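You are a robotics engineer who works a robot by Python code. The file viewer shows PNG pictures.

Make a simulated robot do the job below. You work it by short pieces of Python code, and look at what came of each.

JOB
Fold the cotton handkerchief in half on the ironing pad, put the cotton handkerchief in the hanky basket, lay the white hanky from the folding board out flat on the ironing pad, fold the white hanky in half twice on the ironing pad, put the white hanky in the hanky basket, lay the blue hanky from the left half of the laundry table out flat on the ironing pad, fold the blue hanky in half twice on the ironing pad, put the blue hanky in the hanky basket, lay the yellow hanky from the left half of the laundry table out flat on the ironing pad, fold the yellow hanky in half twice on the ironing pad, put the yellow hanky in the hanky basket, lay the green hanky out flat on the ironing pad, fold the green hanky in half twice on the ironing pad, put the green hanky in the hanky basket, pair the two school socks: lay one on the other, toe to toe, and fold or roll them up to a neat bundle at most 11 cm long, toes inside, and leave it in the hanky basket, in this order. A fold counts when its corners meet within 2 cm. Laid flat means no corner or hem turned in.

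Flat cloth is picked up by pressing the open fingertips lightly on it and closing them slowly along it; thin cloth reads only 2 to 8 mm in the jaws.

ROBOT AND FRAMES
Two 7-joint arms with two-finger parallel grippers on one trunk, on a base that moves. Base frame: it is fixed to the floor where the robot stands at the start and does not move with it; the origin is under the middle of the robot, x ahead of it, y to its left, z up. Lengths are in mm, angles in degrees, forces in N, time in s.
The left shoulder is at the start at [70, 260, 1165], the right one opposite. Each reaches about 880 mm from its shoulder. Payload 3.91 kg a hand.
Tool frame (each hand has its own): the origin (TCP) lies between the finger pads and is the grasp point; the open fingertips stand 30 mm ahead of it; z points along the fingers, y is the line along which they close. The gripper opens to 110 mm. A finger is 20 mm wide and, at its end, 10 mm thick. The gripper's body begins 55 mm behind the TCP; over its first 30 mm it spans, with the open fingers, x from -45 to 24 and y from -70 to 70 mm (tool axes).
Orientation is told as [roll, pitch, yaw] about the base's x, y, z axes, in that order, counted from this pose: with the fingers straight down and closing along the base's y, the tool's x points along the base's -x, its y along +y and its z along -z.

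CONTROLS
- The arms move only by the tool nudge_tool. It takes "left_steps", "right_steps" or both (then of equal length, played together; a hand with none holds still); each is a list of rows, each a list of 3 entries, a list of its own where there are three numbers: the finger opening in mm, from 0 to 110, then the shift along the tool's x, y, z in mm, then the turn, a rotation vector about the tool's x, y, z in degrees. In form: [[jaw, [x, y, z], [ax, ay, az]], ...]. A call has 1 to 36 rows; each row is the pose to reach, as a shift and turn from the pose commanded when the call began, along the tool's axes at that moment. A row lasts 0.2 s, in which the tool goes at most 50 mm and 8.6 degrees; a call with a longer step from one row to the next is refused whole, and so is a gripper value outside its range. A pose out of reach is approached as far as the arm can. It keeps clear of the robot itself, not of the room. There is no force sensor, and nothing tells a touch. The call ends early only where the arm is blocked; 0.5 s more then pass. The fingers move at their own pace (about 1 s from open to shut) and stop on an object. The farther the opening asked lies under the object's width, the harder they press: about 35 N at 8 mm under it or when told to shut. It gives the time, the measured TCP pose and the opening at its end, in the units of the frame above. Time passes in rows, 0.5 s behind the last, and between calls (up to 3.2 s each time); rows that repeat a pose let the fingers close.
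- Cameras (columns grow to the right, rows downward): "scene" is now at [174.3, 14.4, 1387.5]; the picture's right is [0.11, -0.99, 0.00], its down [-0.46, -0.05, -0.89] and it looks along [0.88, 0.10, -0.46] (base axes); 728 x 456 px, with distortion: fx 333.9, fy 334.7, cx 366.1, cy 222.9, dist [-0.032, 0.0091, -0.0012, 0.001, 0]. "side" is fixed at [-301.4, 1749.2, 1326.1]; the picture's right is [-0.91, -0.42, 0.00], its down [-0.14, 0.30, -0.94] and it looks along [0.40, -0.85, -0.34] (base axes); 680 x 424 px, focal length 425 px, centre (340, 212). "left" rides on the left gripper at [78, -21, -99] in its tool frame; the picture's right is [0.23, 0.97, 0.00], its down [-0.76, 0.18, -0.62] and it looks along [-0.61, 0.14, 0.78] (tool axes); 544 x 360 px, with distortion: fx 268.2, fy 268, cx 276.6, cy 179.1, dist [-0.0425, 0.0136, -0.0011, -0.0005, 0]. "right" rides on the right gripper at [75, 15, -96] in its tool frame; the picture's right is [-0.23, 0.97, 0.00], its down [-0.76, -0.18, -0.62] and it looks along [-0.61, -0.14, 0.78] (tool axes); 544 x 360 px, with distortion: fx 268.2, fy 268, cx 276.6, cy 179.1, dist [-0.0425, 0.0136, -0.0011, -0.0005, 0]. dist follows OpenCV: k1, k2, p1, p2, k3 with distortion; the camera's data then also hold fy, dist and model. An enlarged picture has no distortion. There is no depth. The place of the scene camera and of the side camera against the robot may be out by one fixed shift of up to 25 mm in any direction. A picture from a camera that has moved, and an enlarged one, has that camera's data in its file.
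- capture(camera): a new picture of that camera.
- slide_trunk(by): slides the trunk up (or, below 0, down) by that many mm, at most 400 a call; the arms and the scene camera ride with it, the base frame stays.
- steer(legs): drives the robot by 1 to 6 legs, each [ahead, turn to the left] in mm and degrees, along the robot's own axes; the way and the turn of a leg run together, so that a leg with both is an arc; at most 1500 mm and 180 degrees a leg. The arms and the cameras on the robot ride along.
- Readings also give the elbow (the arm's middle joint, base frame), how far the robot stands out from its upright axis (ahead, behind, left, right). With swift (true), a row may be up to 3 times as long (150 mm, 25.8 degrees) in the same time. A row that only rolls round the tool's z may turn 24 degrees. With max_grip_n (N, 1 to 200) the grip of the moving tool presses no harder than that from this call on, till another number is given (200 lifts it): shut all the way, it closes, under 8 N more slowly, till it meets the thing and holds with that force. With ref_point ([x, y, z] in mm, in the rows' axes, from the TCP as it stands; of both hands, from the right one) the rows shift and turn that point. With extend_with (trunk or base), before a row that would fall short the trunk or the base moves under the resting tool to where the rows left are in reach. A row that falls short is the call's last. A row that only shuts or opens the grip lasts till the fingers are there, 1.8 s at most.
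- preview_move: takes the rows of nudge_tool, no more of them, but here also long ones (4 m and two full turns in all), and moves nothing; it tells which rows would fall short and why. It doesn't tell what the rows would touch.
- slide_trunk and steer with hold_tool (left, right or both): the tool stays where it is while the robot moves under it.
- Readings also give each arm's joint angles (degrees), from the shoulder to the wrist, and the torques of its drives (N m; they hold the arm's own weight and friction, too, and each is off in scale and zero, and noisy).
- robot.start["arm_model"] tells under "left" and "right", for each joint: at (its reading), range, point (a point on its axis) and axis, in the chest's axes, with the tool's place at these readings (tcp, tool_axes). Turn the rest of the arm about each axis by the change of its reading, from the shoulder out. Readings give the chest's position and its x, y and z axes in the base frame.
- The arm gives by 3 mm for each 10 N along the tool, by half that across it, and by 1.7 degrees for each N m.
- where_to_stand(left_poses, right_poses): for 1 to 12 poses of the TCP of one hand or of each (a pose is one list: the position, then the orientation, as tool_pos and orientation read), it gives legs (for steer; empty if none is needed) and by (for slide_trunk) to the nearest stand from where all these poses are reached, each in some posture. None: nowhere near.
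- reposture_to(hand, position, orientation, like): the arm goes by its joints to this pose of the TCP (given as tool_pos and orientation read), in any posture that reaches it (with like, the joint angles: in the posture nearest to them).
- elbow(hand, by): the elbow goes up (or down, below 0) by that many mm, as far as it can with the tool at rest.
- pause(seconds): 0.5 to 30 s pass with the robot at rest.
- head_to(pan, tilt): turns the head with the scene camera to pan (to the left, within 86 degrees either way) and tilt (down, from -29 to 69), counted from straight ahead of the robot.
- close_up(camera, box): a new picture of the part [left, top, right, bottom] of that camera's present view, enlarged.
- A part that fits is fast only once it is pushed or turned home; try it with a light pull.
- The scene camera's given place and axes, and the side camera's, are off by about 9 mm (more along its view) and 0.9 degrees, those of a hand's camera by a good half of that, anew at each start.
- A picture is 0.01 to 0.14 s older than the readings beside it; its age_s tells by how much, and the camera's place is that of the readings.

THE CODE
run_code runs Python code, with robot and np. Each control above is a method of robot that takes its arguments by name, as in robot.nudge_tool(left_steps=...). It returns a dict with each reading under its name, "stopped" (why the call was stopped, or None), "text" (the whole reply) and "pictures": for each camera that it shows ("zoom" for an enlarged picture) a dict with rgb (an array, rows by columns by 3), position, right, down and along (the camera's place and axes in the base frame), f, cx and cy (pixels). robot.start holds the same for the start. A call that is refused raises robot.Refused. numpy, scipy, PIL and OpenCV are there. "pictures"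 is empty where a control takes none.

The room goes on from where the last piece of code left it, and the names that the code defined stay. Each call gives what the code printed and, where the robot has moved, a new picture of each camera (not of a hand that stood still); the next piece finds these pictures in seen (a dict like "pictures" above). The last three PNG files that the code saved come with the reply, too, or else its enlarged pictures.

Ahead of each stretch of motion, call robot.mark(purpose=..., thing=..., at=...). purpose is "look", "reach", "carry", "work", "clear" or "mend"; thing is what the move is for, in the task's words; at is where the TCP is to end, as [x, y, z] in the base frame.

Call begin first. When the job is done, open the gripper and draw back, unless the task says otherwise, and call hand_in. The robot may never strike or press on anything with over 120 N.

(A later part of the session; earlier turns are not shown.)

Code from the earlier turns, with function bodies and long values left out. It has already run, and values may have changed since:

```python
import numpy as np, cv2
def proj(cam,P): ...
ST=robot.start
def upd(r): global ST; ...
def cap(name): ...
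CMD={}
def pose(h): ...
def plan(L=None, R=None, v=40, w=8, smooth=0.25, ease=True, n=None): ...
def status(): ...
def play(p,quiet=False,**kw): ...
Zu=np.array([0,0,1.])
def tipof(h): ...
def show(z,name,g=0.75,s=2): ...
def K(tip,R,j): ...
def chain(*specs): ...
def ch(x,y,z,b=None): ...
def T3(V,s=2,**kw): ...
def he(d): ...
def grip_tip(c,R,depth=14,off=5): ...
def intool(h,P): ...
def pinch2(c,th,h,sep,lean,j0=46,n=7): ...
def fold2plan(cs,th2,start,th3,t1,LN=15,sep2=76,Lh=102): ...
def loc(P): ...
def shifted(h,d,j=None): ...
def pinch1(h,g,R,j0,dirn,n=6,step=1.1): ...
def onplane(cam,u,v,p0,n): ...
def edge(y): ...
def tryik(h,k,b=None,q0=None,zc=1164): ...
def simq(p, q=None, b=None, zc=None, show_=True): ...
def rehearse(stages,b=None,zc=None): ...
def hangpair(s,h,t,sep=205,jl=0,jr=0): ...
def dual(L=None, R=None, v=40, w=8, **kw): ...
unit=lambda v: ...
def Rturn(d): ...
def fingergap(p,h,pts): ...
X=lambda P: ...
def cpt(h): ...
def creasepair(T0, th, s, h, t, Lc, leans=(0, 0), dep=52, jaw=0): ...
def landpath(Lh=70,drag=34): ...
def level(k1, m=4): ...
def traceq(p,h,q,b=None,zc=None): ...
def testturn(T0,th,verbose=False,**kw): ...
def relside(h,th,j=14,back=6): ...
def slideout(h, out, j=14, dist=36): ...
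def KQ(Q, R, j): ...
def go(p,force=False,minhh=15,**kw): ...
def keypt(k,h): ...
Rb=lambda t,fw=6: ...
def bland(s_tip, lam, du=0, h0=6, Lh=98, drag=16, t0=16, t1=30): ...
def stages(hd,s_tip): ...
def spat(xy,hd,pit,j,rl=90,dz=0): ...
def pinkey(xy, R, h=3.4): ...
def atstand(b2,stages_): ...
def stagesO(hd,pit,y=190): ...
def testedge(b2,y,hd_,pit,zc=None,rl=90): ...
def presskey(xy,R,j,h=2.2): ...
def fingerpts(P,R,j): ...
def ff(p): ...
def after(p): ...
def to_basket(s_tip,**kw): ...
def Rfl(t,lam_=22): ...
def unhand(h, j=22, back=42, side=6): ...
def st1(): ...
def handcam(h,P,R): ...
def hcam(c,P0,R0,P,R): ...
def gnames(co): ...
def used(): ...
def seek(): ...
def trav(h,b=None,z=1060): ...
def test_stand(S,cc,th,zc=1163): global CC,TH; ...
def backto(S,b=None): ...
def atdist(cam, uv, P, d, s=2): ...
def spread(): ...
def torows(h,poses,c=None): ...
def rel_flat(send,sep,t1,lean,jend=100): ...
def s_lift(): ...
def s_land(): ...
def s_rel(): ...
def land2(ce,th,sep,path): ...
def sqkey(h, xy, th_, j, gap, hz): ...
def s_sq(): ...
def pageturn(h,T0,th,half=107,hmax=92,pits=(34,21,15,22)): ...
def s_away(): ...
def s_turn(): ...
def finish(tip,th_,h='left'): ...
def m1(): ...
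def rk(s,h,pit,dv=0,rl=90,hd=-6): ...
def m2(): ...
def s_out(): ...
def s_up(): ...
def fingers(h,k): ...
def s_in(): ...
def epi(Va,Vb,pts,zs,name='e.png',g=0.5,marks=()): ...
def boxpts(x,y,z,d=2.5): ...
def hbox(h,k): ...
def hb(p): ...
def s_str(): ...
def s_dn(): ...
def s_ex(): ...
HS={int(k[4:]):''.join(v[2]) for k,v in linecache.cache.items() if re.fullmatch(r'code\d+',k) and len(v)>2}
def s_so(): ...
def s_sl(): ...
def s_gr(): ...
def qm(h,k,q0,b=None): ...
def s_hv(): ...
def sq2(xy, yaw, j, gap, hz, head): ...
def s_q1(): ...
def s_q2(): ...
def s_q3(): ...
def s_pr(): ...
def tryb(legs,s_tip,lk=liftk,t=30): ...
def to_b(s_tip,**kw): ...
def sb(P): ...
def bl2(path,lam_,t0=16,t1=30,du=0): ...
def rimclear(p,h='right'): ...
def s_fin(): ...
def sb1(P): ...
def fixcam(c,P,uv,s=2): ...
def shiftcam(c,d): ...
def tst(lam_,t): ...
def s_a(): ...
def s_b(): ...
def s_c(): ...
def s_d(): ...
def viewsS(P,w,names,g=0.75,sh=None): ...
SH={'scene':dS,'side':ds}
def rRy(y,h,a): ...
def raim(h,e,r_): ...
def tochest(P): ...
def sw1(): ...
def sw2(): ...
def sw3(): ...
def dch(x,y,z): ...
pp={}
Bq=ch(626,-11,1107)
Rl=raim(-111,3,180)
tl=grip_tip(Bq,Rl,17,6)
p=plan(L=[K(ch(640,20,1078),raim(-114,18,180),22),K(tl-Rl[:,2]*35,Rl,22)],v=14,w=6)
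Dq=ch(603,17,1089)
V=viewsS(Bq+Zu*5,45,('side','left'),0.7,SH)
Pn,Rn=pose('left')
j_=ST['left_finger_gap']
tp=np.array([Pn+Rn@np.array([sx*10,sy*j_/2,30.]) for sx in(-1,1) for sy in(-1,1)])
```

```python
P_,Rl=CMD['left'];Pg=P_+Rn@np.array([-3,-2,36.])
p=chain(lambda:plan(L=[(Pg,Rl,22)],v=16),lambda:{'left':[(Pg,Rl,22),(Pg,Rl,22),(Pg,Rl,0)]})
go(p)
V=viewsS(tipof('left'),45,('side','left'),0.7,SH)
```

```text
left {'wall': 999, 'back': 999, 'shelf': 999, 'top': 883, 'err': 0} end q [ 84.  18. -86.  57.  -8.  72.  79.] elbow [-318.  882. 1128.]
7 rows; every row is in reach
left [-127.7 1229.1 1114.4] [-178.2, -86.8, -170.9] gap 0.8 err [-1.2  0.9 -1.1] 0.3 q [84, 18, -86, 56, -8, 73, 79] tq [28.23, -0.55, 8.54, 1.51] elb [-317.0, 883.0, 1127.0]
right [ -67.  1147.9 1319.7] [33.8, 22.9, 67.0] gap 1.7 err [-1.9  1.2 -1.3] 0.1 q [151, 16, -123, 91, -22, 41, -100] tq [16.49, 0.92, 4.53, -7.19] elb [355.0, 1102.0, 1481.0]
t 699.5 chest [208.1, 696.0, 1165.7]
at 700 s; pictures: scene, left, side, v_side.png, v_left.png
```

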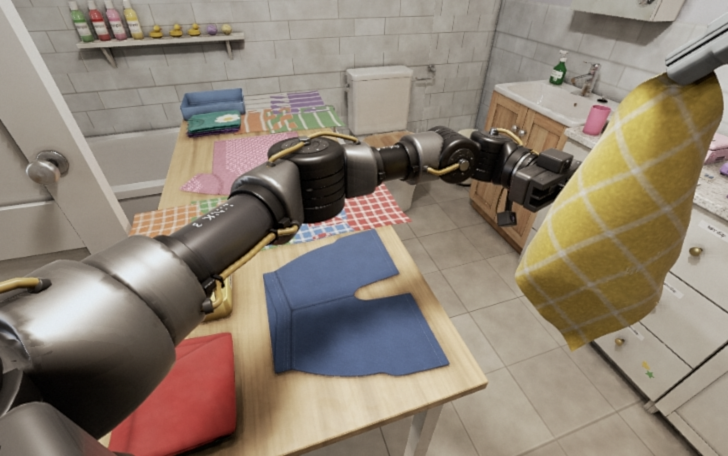

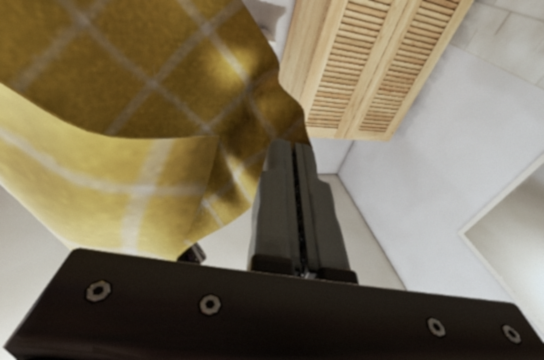

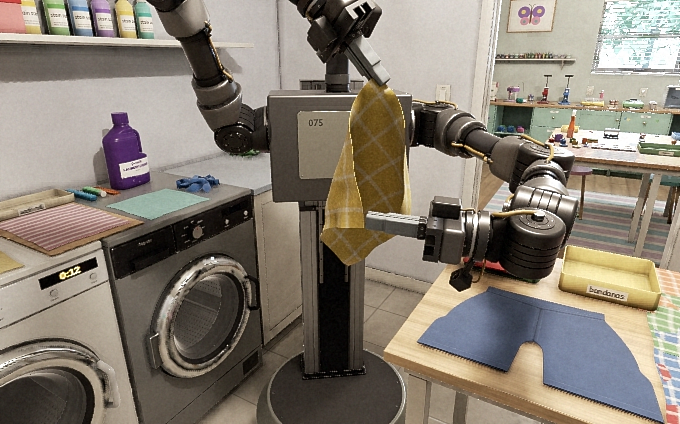

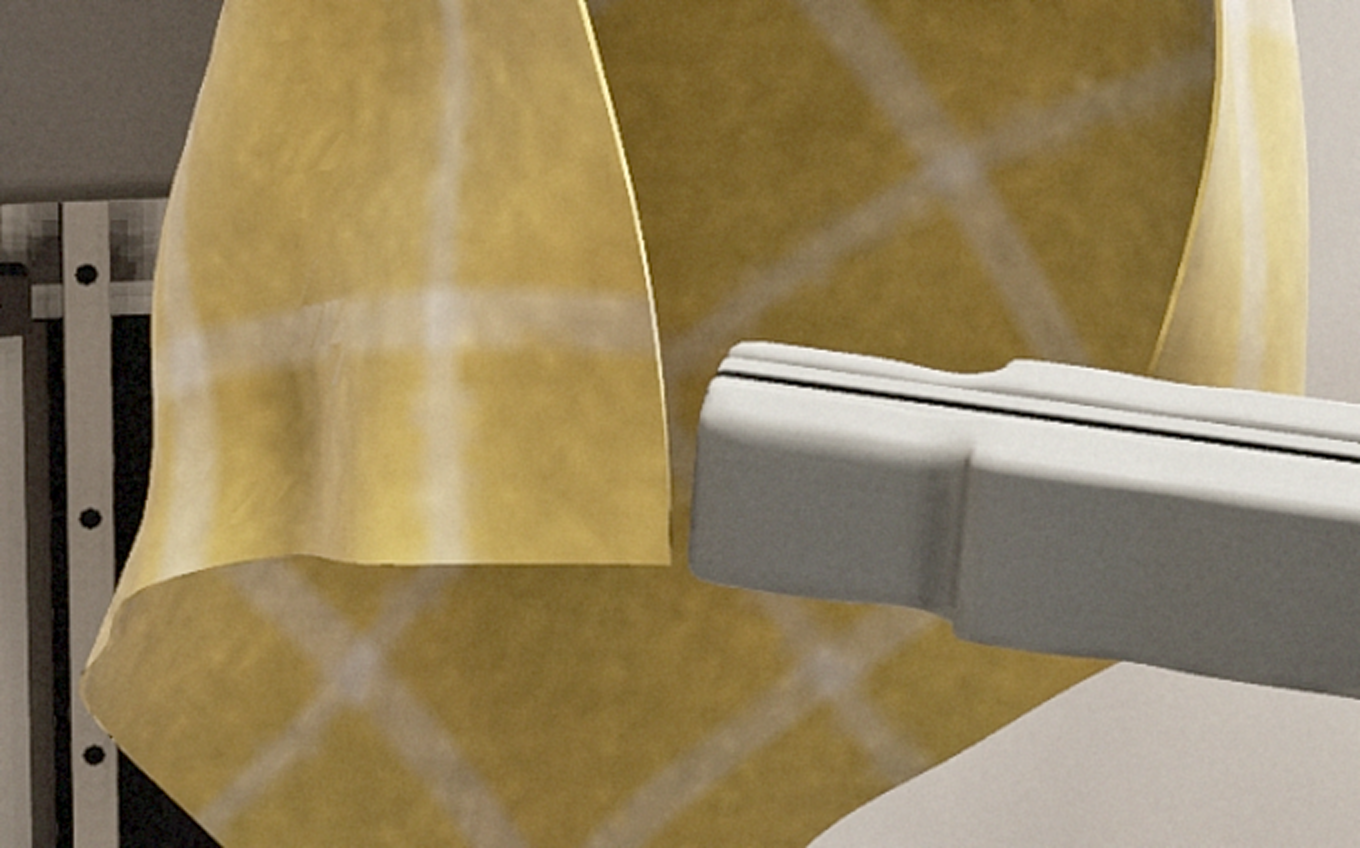

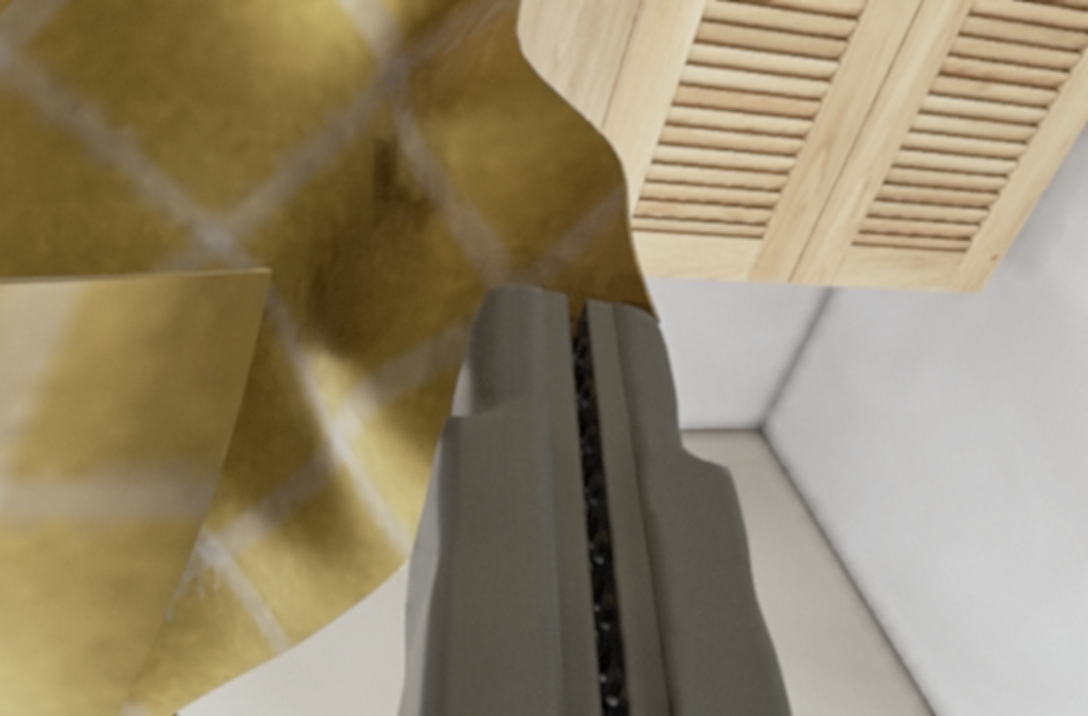

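```python
V=viewsS(tipof('left')+dch(0,15,0),70,('side','left','right'),0.7,SH)
```

```text
at 700 s; pictures: v_side.png, v_left.png, v_right.png
```

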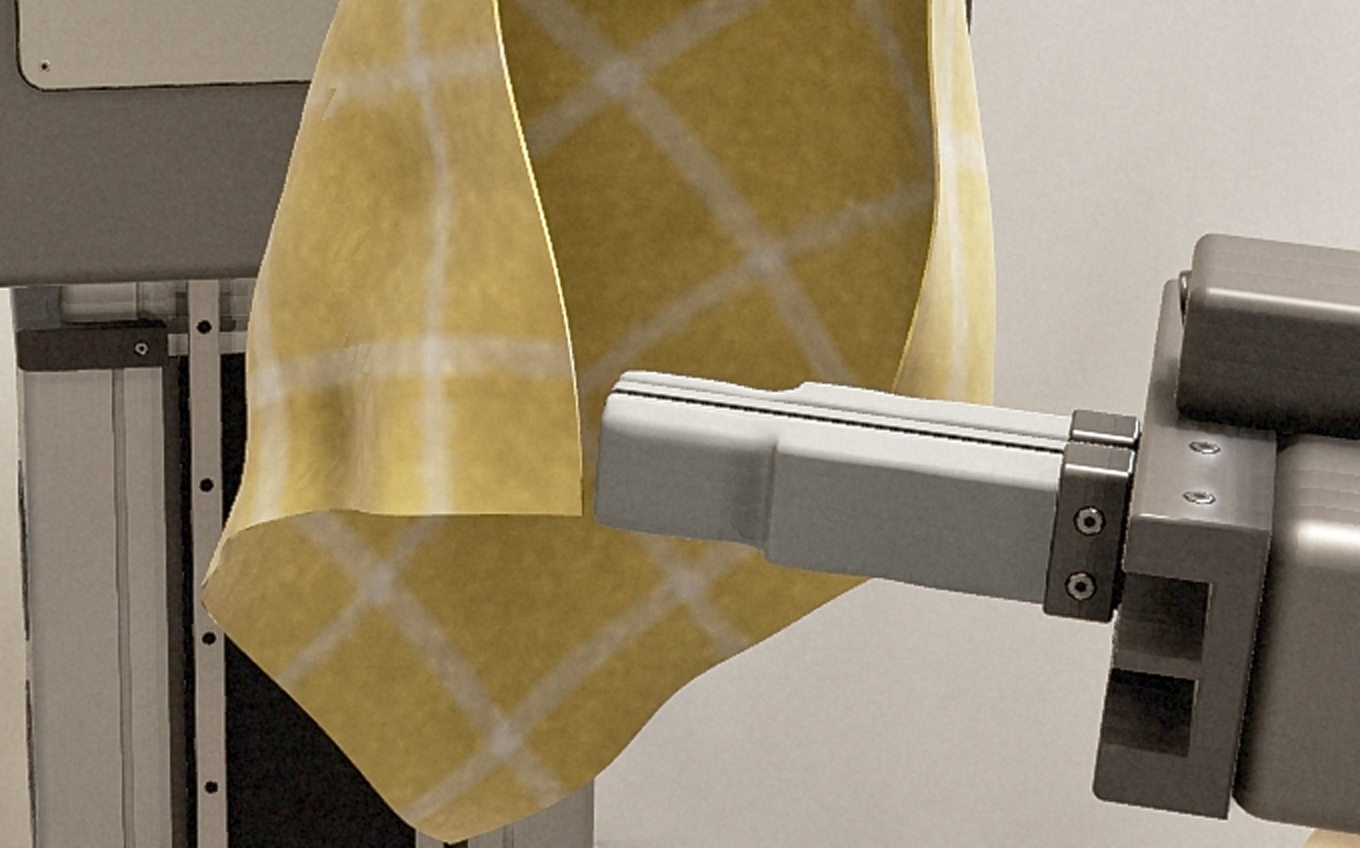

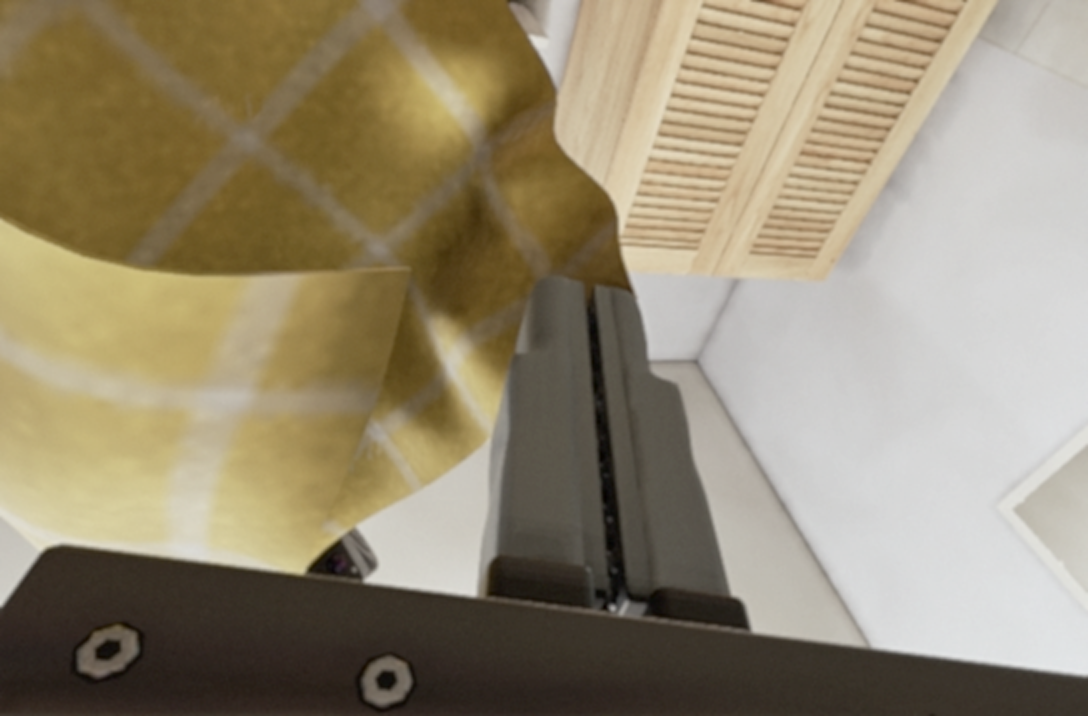

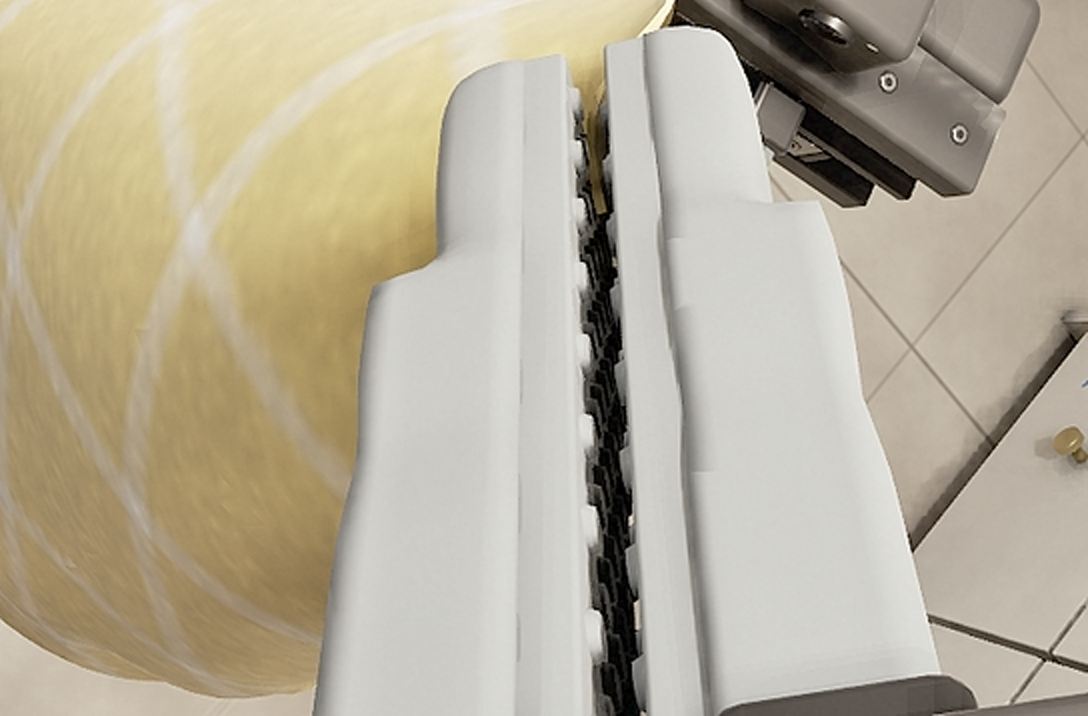

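```python
import inspect
status()
print(tochest(tipof('left')),tochest(tipof('right')))
V=viewsS(ch(620,-10,1130),110,('scene','side'),0.75,SH)
show(cap('left'),'l.png',0.75,2)
print(HS[386] if 386 in HS else '') if isinstance(HS,dict) else print(HS[-1])
```

```text
left [-127.7 1229.1 1114.4] [-178.2, -86.8, -170.9] gap 0.8 err [-1.2  0.9 -1.1] 0.3 q [84, 18, -86, 56, -8, 73, 79] tq [28.23, -0.55, 8.54, 1.51] elb [-317.0, 883.0, 1127.0]
right [ -67.  1147.9 1319.7] [33.8, 22.9, 67.0] gap 1.7 err [-1.9  1.2 -1.3] 0.1 q [151, 16, -123, 91, -22, 41, -100] tq [16.49, 0.92, 4.53, -7.19] elb [355.0, 1102.0, 1481.0]
t 699.5 chest [208.1, 696.0, 1165.7]
[ 618.  -27. 1117.] [ 535.   10. 1298.]
cs=dict(outer=T3(V,left=(490,292),right=(467,221)),low2=T3(V,left=(557,281),right=(550,257)),low1=T3(V,left=(530,316),right=(480,222)),inner=T3(V,left=(538,335),right=(512,291)))
for k,v in cs.items(): print(k,v)
import linecache,re
HS={int(k[4:]):''.join(v[2]) for k,v in linecache.cache.items() if re.fullmatch(r'code\d+',k) and len(v)>2}
print(len(HS),min(HS),max(HS))
print([k for k in sorted(HS) if 'presskey' in HS[k]],[k for k in sorted(HS) if 'to_basket' in HS[k]])
at 700 s; pictures: v_scene.png, v_side.png, l.png
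```

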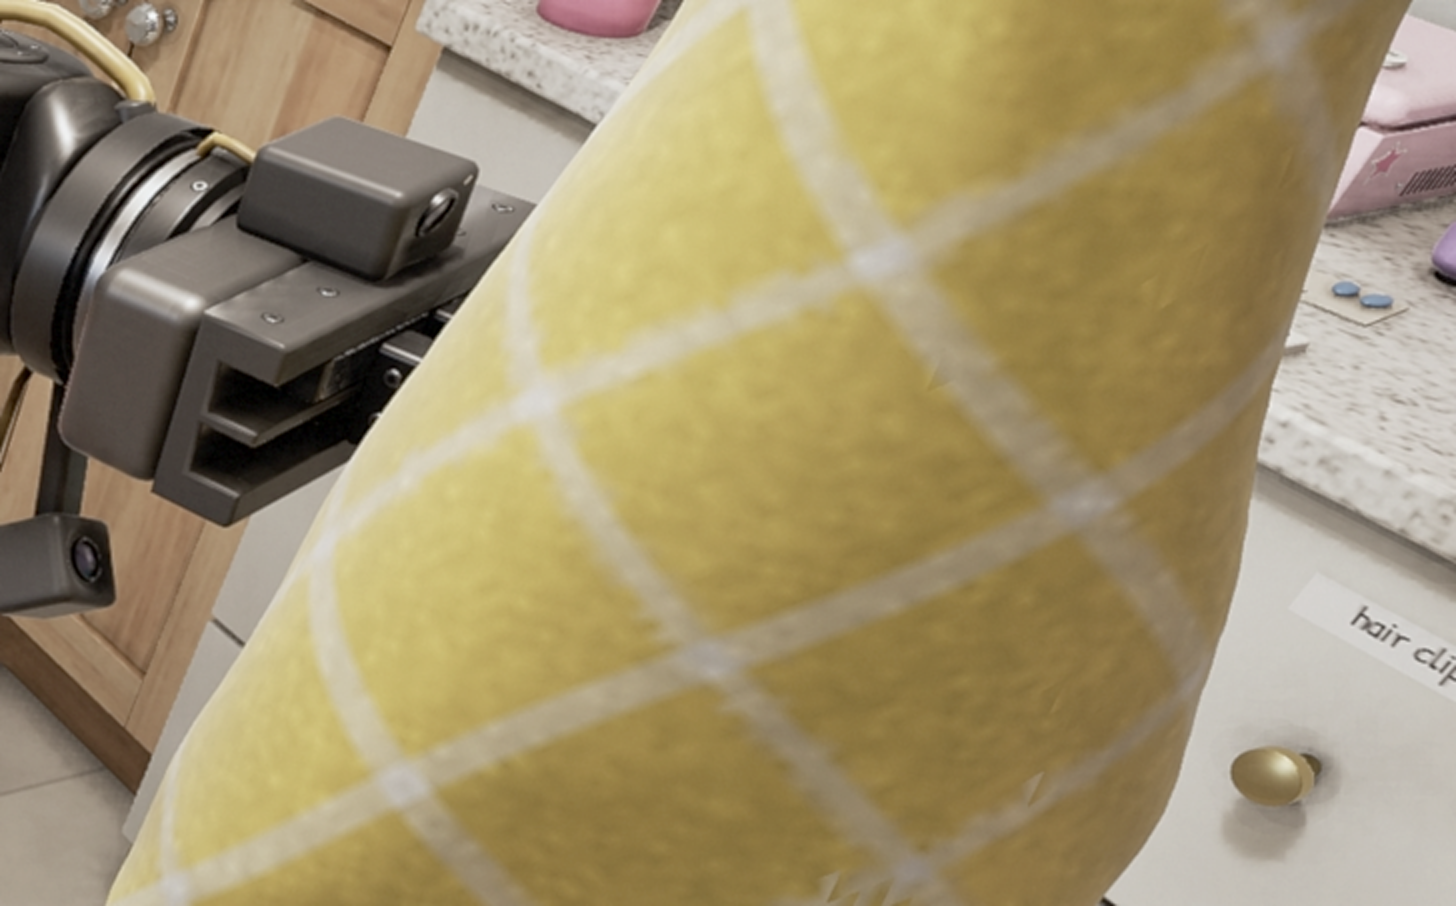

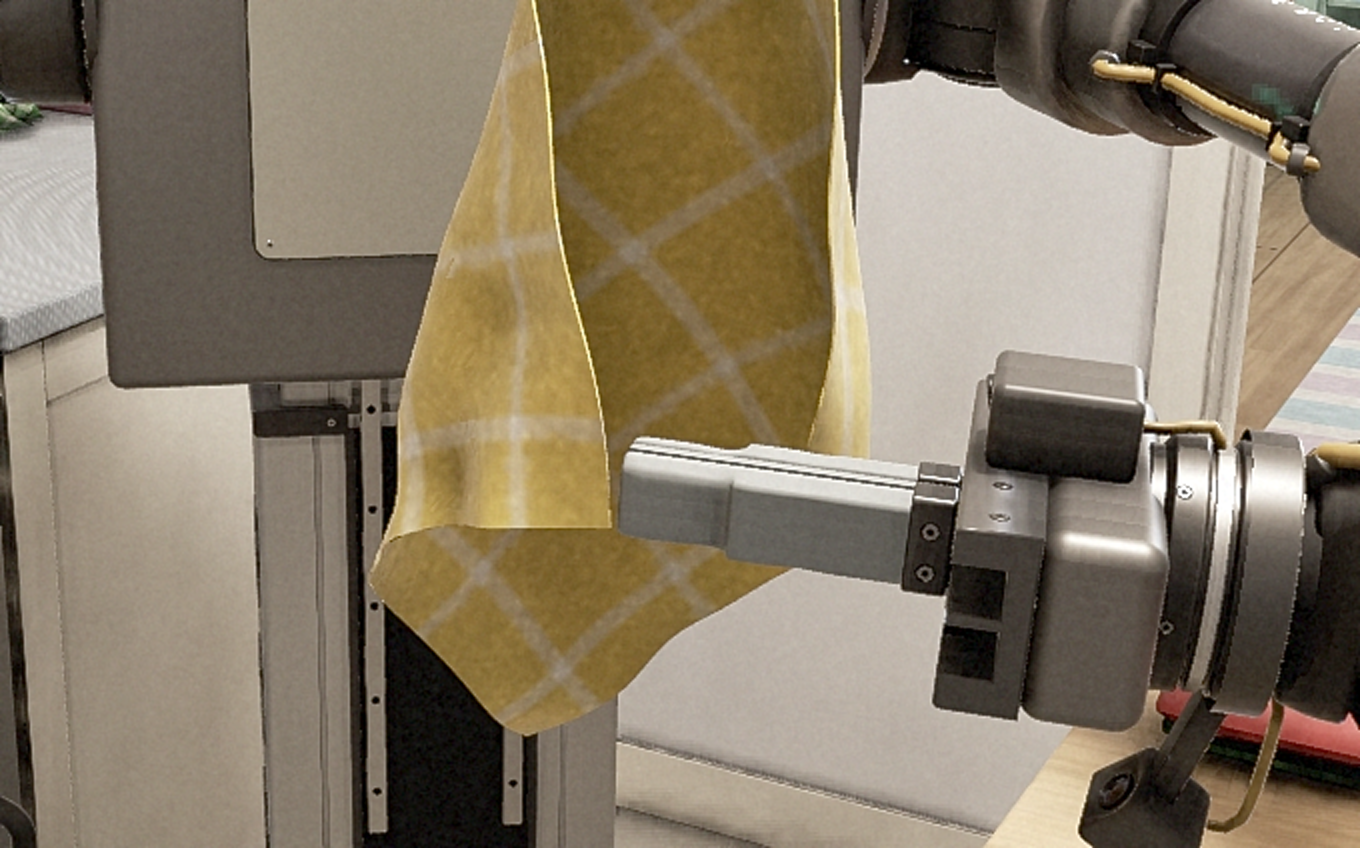

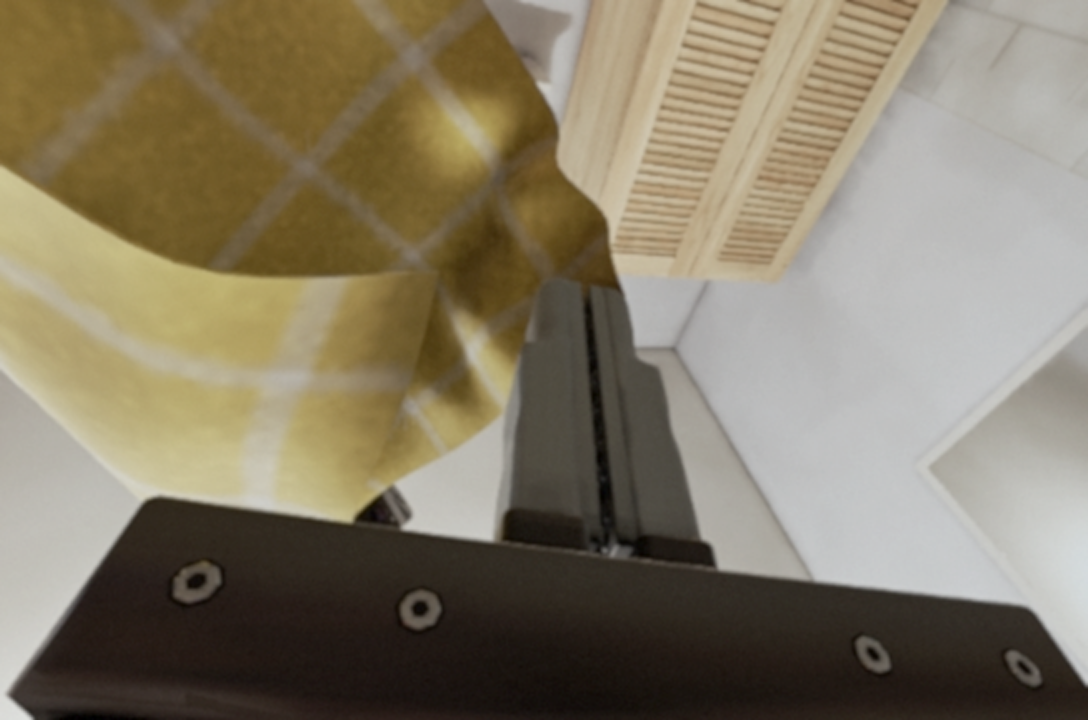

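```python
import linecache,re
HS={int(k[4:]):''.join(v[2]) for k,v in linecache.cache.items() if re.fullmatch(r'code\d+',k) and len(v)>2}
V=viewsS(tipof('left')+dch(0,10,0),60,('side','left'),0.7,SH)
print(intool('left',ch(602,17,1089)),intool('left',ch(627,-10,1108)))
Pn,Rn=pose('left');j_=ST['left_finger_gap']
tp=np.array([Pn+Rn@np.array([sx*10,sy*j_/2,30.]) for sx in(-1,1) for sy in(-1,1)]);print({k:(proj(V[k],tp)*2).round(0).tolist() for k in V})
```

```text
[ 25.2 -31.6  -5.5] [ 7.1  1.4 11.7]
{'side': [[629.0, 374.0], [628.0, 376.0], [619.0, 506.0], [618.0, 508.0]], 'left': [[555.0, 374.0], [559.0, 375.0], [583.0, 284.0], [587.0, 285.0]]}
at 700 s; pictures: v_side.png, v_left.png
```

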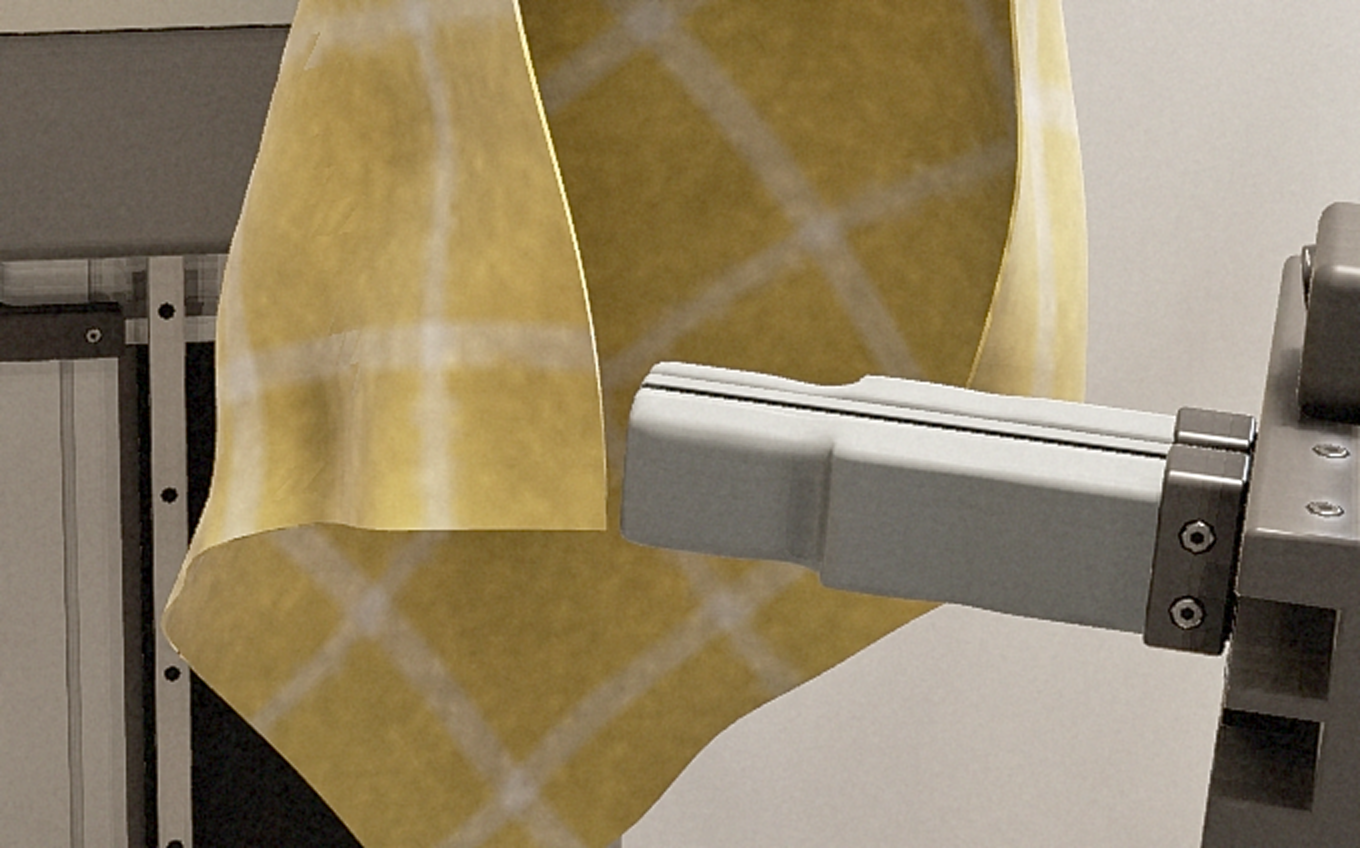

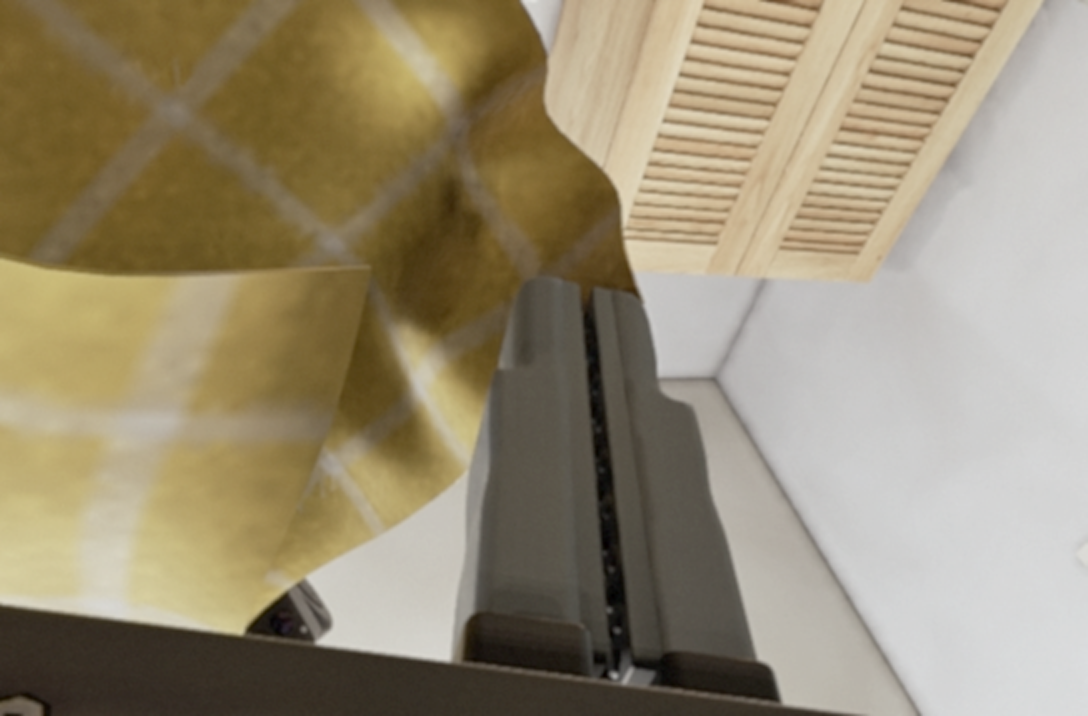

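```python
P_,Rl=CMD['left']
Pb=P_+Rl@np.array([0,4,-24.])
robot.mark(purpose='mend',thing='yellow hanky',at=Pb.round(0).tolist())
p=plan(L=[(P_+Rl@np.array([0,2,-12.]),Rl,8),(Pb,Rl,32)],v=12)
go(p)
upd(robot.pause(seconds=2.0))
Bq=ch(626,-11,1107)
V=viewsS(Bq+Zu*5,50,('side','left'),0.7,SH)
Pn,Rn=pose('left');j_=ST['left_finger_gap']
tp=np.array([Pn+Rn@np.array([sx*10,sy*j_/2,30.]) for sx in(-1,1) for sy in(-1,1)]);print({k:(proj(V[k],tp)*2).round(0).tolist() for k in V})
```

```text
left {'wall': 999, 'back': 999, 'shelf': 999, 'top': 883, 'err': 0} end q [ 84.  18. -86.  52.  -8.  77.  79.] elbow [-319.  882. 1130.]
4 rows; every row is in reach
left [-151.8 1228.3 1113.4] [-177.3, -86.8, -171.7] gap 32.5 err [-1.   0.8 -0.8] 0.3 q [84, 18, -86, 52, -9, 77, 78] tq [29.11, 0.4, 8.07, 1.08] elb [-318.0, 883.0, 1129.0]
right [ -66.9 1148.  1319.7] [33.8, 22.9, 67.0] gap 1.7 err [-1.8  1.3 -1.3] 0.1 q [151, 16, -123, 91, -22, 41, -100] tq [16.19, 0.85, 4.56, -7.19] elb [355.0, 1102.0, 1481.0]
t 701.0 chest [208.1, 696.1, 1165.7]
{'side': [[774.0, 289.0], [732.0, 384.0], [760.0, 445.0], [717.0, 547.0]], 'left': [[430.0, 450.0], [649.0, 491.0], [458.0, 328.0], [695.0, 378.0]]}
at 703 s; pictures: scene, left, side, v_side.png, v_left.png
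```

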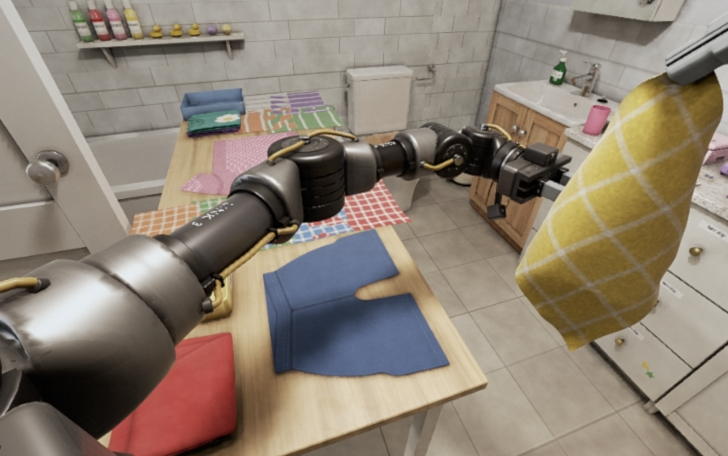

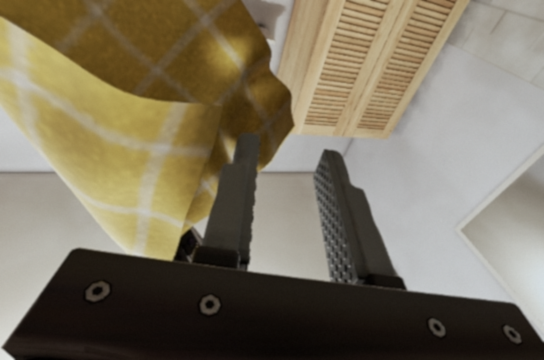

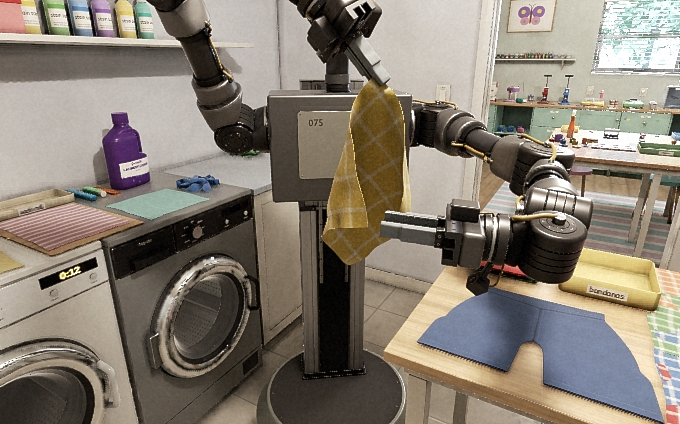

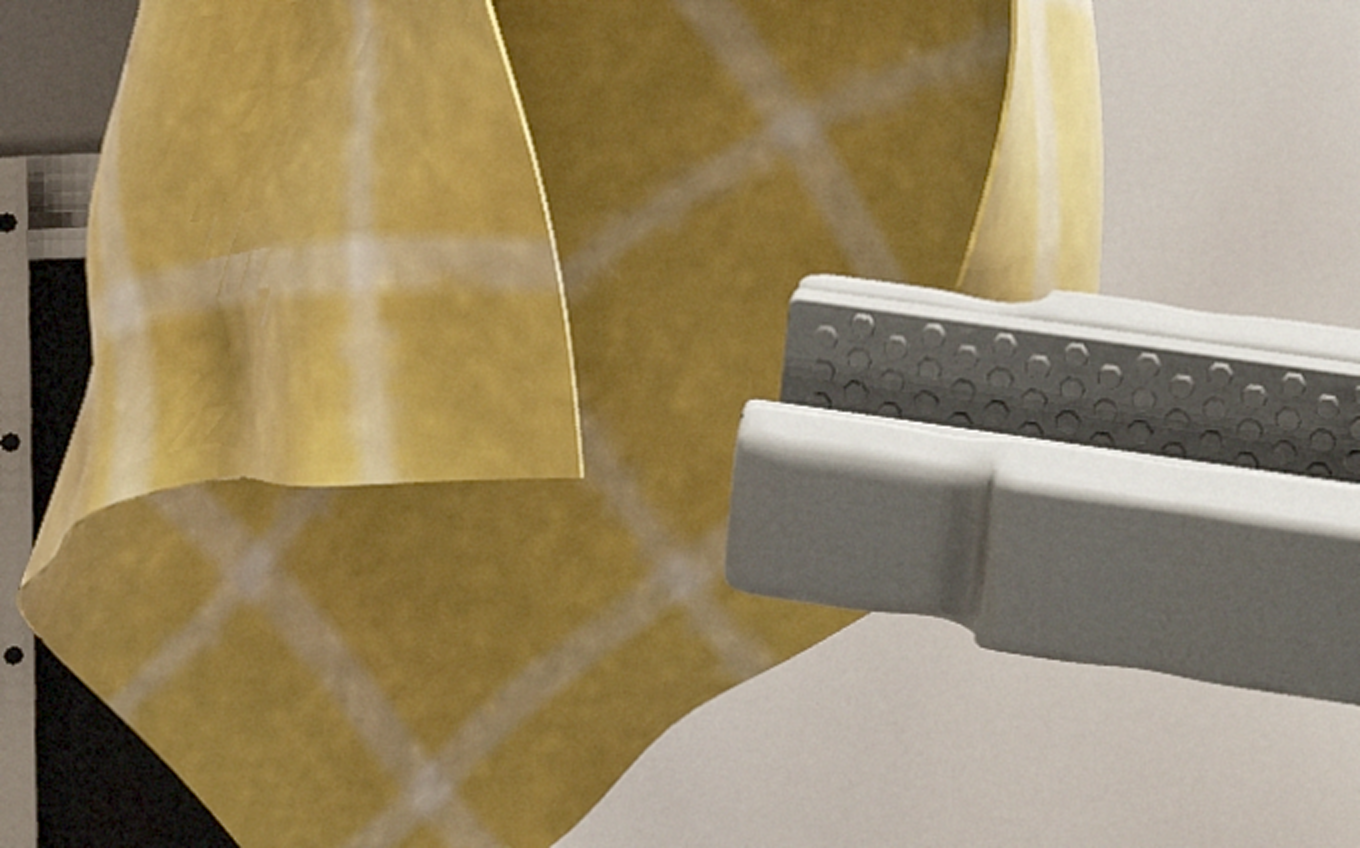

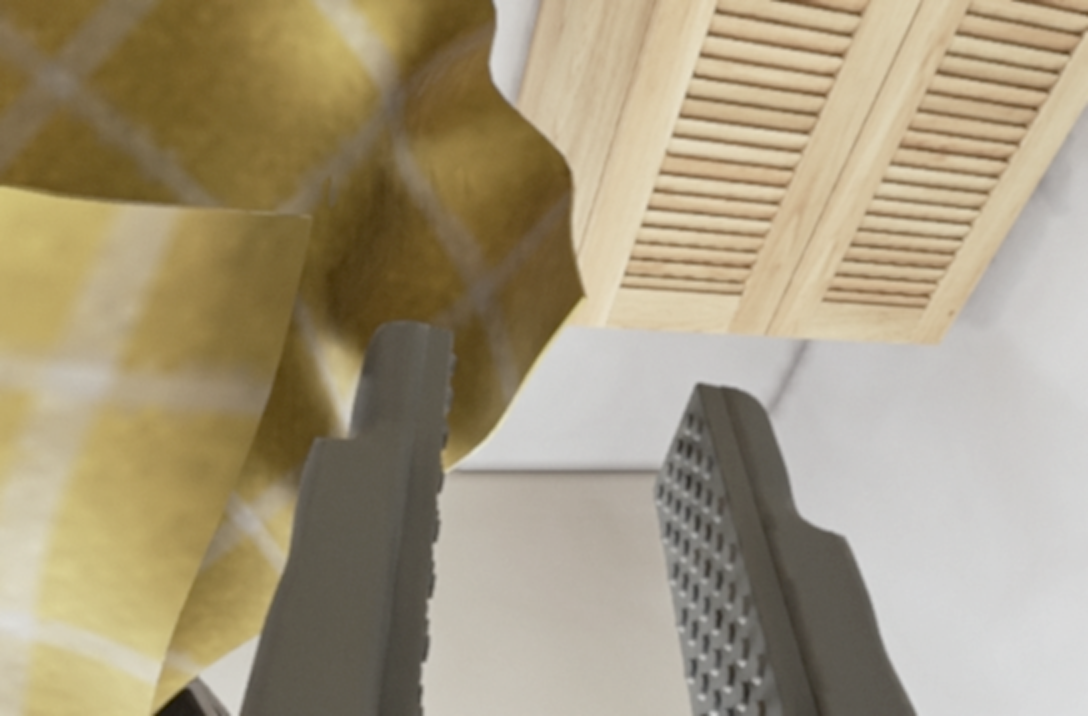

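```python
for nm,a,b in[('B',(583,477),(585,297)),('bottom stripe',(377,483),(572,200)),('cross',(362,262),(485,290)),('hem stripe',(556,268),(505,395))]:
    q,e=T3(V,side=a,left=b);print(nm,tochest(q),e,intool('left',q))
    if nm=='B':Bq=q
for z in (0,10,20):
    pass
```

```text
B [ 627.  -23. 1106.] [0.2, 0.2] [ 9.5  2.1 48. ]
bottom stripe [ 616.  -46. 1103.] [0.7, 0.7] [14.2  0.2 72.7]
cross [ 605.  -47. 1126.] [0.1, 0.1] [ -8.7 -10.   78.6]
hem stripe [ 619.  -25. 1130.] [0.4, 0.4] [-13.6  -4.6  54.2]
at 703 s; pictures: none, as the robot has not moved
```

```python
P_,Rl=CMD['left']
Pg=P_+Rn@np.array([3,-0.5,35.])
robot.mark(purpose='reach',thing='corner of the yellow hanky',at=Pg.round(0).tolist())
go(plan(L=[(Pg,Rl,32)],v=9))
V=viewsS(Bq+Zu*5,50,('side','left'),0.7,SH)
Pn,Rn=pose('left');j_=ST['left_finger_gap']
print({k:(proj(V[k],np.array([Bq]))*2).round(0).tolist() for k in V},intool('left',Bq))
```

```text
left {'wall': 999, 'back': 999, 'shelf': 999, 'top': 880, 'err': 0} end q [ 83.  17. -86.  56.  -9.  71.  78.] elbow [-313.  888. 1126.]
6 rows; every row is in reach
left [-117.7 1234.8 1112.3] [-177.4, -86.8, -171.6] gap 32.5 err [-1.5  1.1 -0.9] 0.2 q [83, 16, -85, 56, -9, 72, 78] tq [27.94, 0.16, 7.85, 1.65] elb [-312.0, 889.0, 1125.0]
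right [ -66.8 1148.1 1319.7] [33.8, 22.9, 67.0] gap 1.7 err [-1.7  1.4 -1.3] 0.1 q [151, 16, -123, 91, -22, 41, -100] tq [16.31, 0.99, 4.68, -7.05] elb [355.0, 1102.0, 1481.0]
t 704.7 chest [208.2, 696.2, 1165.7]
{'side': [[687.0, 469.0]], 'left': [[552.0, 333.0]]} [ 6.6  2.3 13.5]
at 705 s; pictures: scene, left, side, v_side.png, v_left.png
```

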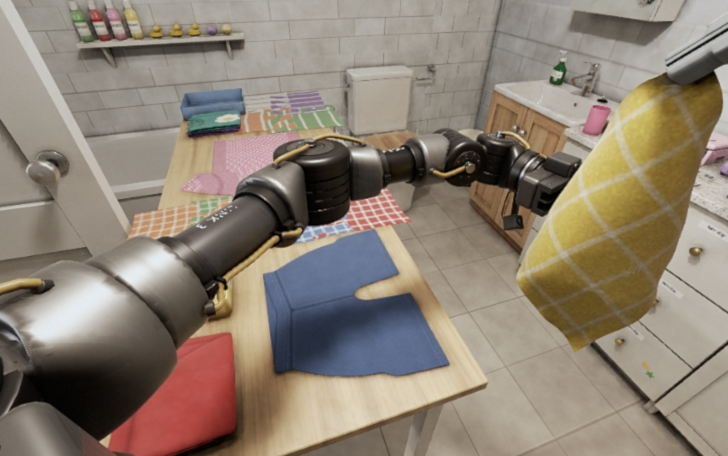

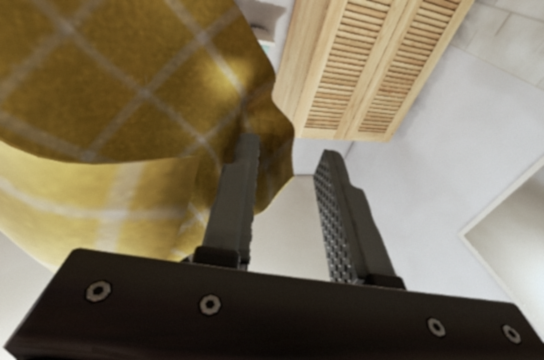

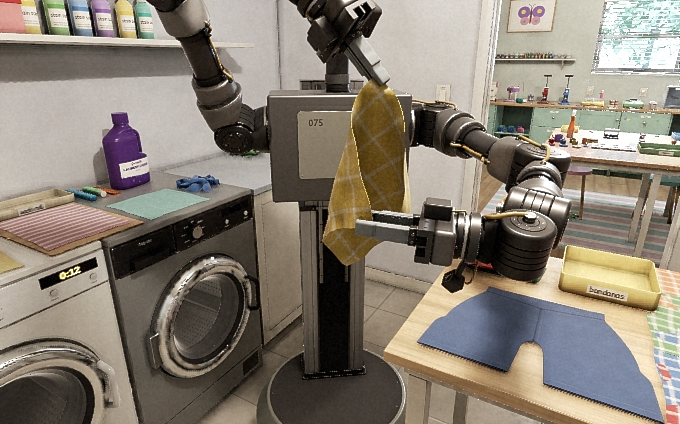

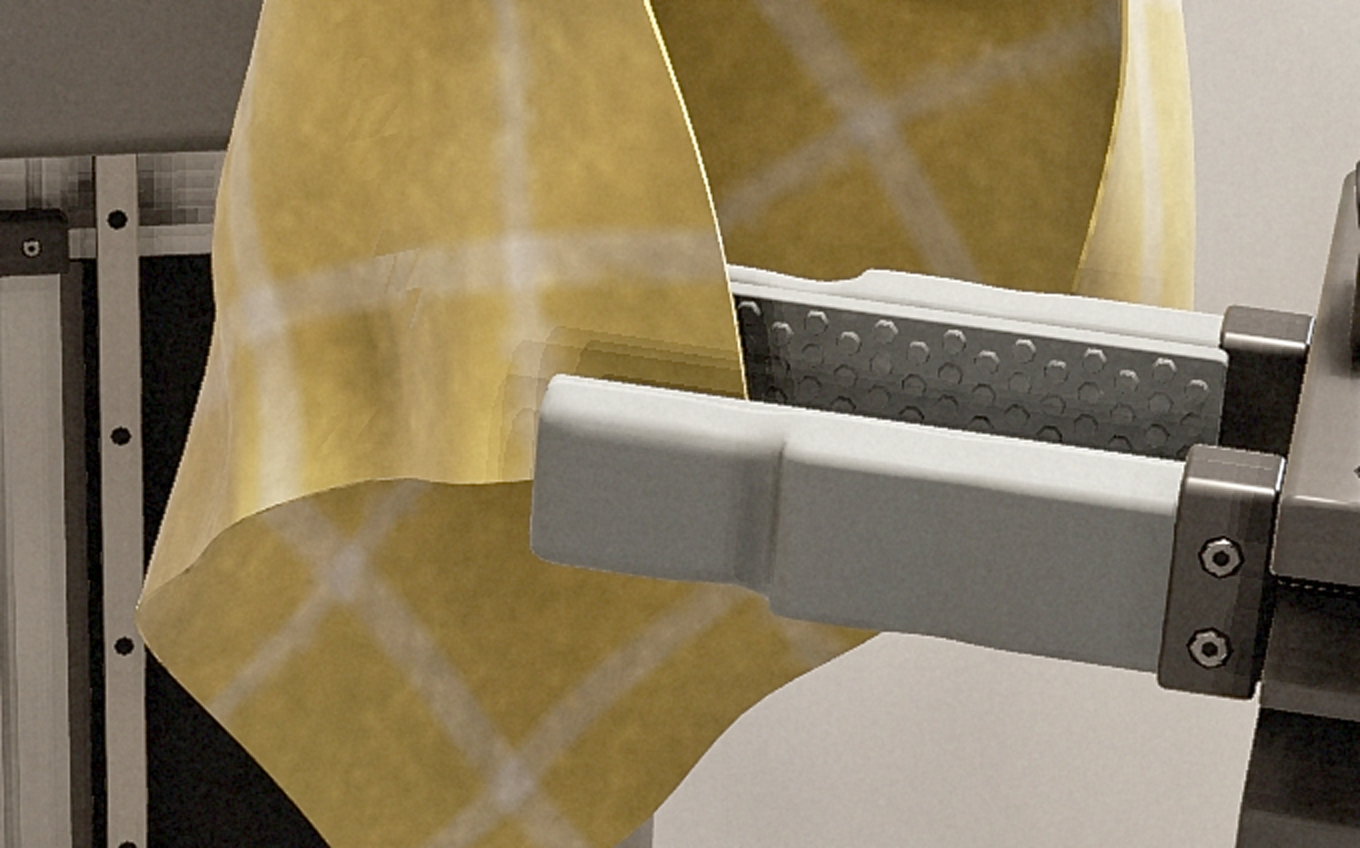

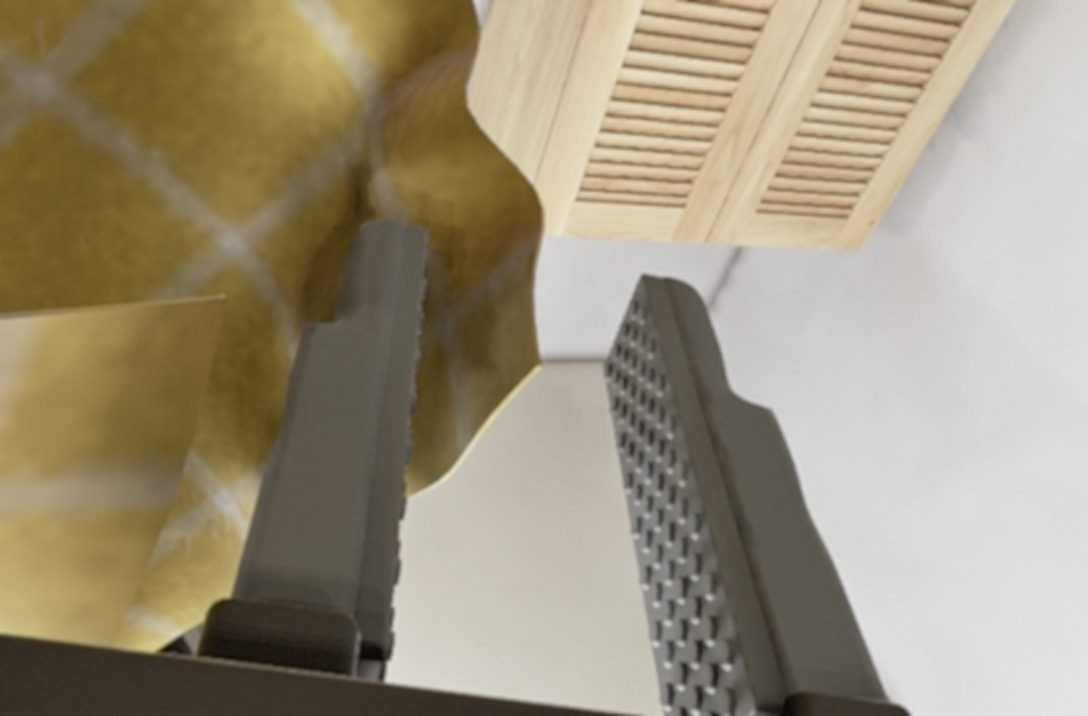

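```python
P_,Rl=CMD['left']
play({'left':[(P_,Rl,0)]})
V=viewsS(tipof('left')+Zu*5,50,('side','left'),0.7,SH)
```

```text
left [-117.  1234.6 1112.2] [-178.7, -87.1, -170.2] gap 1.8 err [-0.8  0.9 -1. ] 0.1 q [84, 17, -86, 56, -9, 72, 78] tq [27.77, 0.61, 8.26, 1.97] elb [-312.0, 889.0, 1126.0]
right [ -66.7 1148.1 1319.7] [33.8, 22.9, 67.0] gap 1.7 err [-1.6  1.4 -1.3] 0.1 q [151, 16, -123, 91, -22, 41, -100] tq [16.28, 1.24, 4.63, -7.27] elb [355.0, 1102.0, 1481.0]
t 707.2 chest [208.3, 696.2, 1165.7]
at 708 s; pictures: scene, left, side, v_side.png, v_left.png
```

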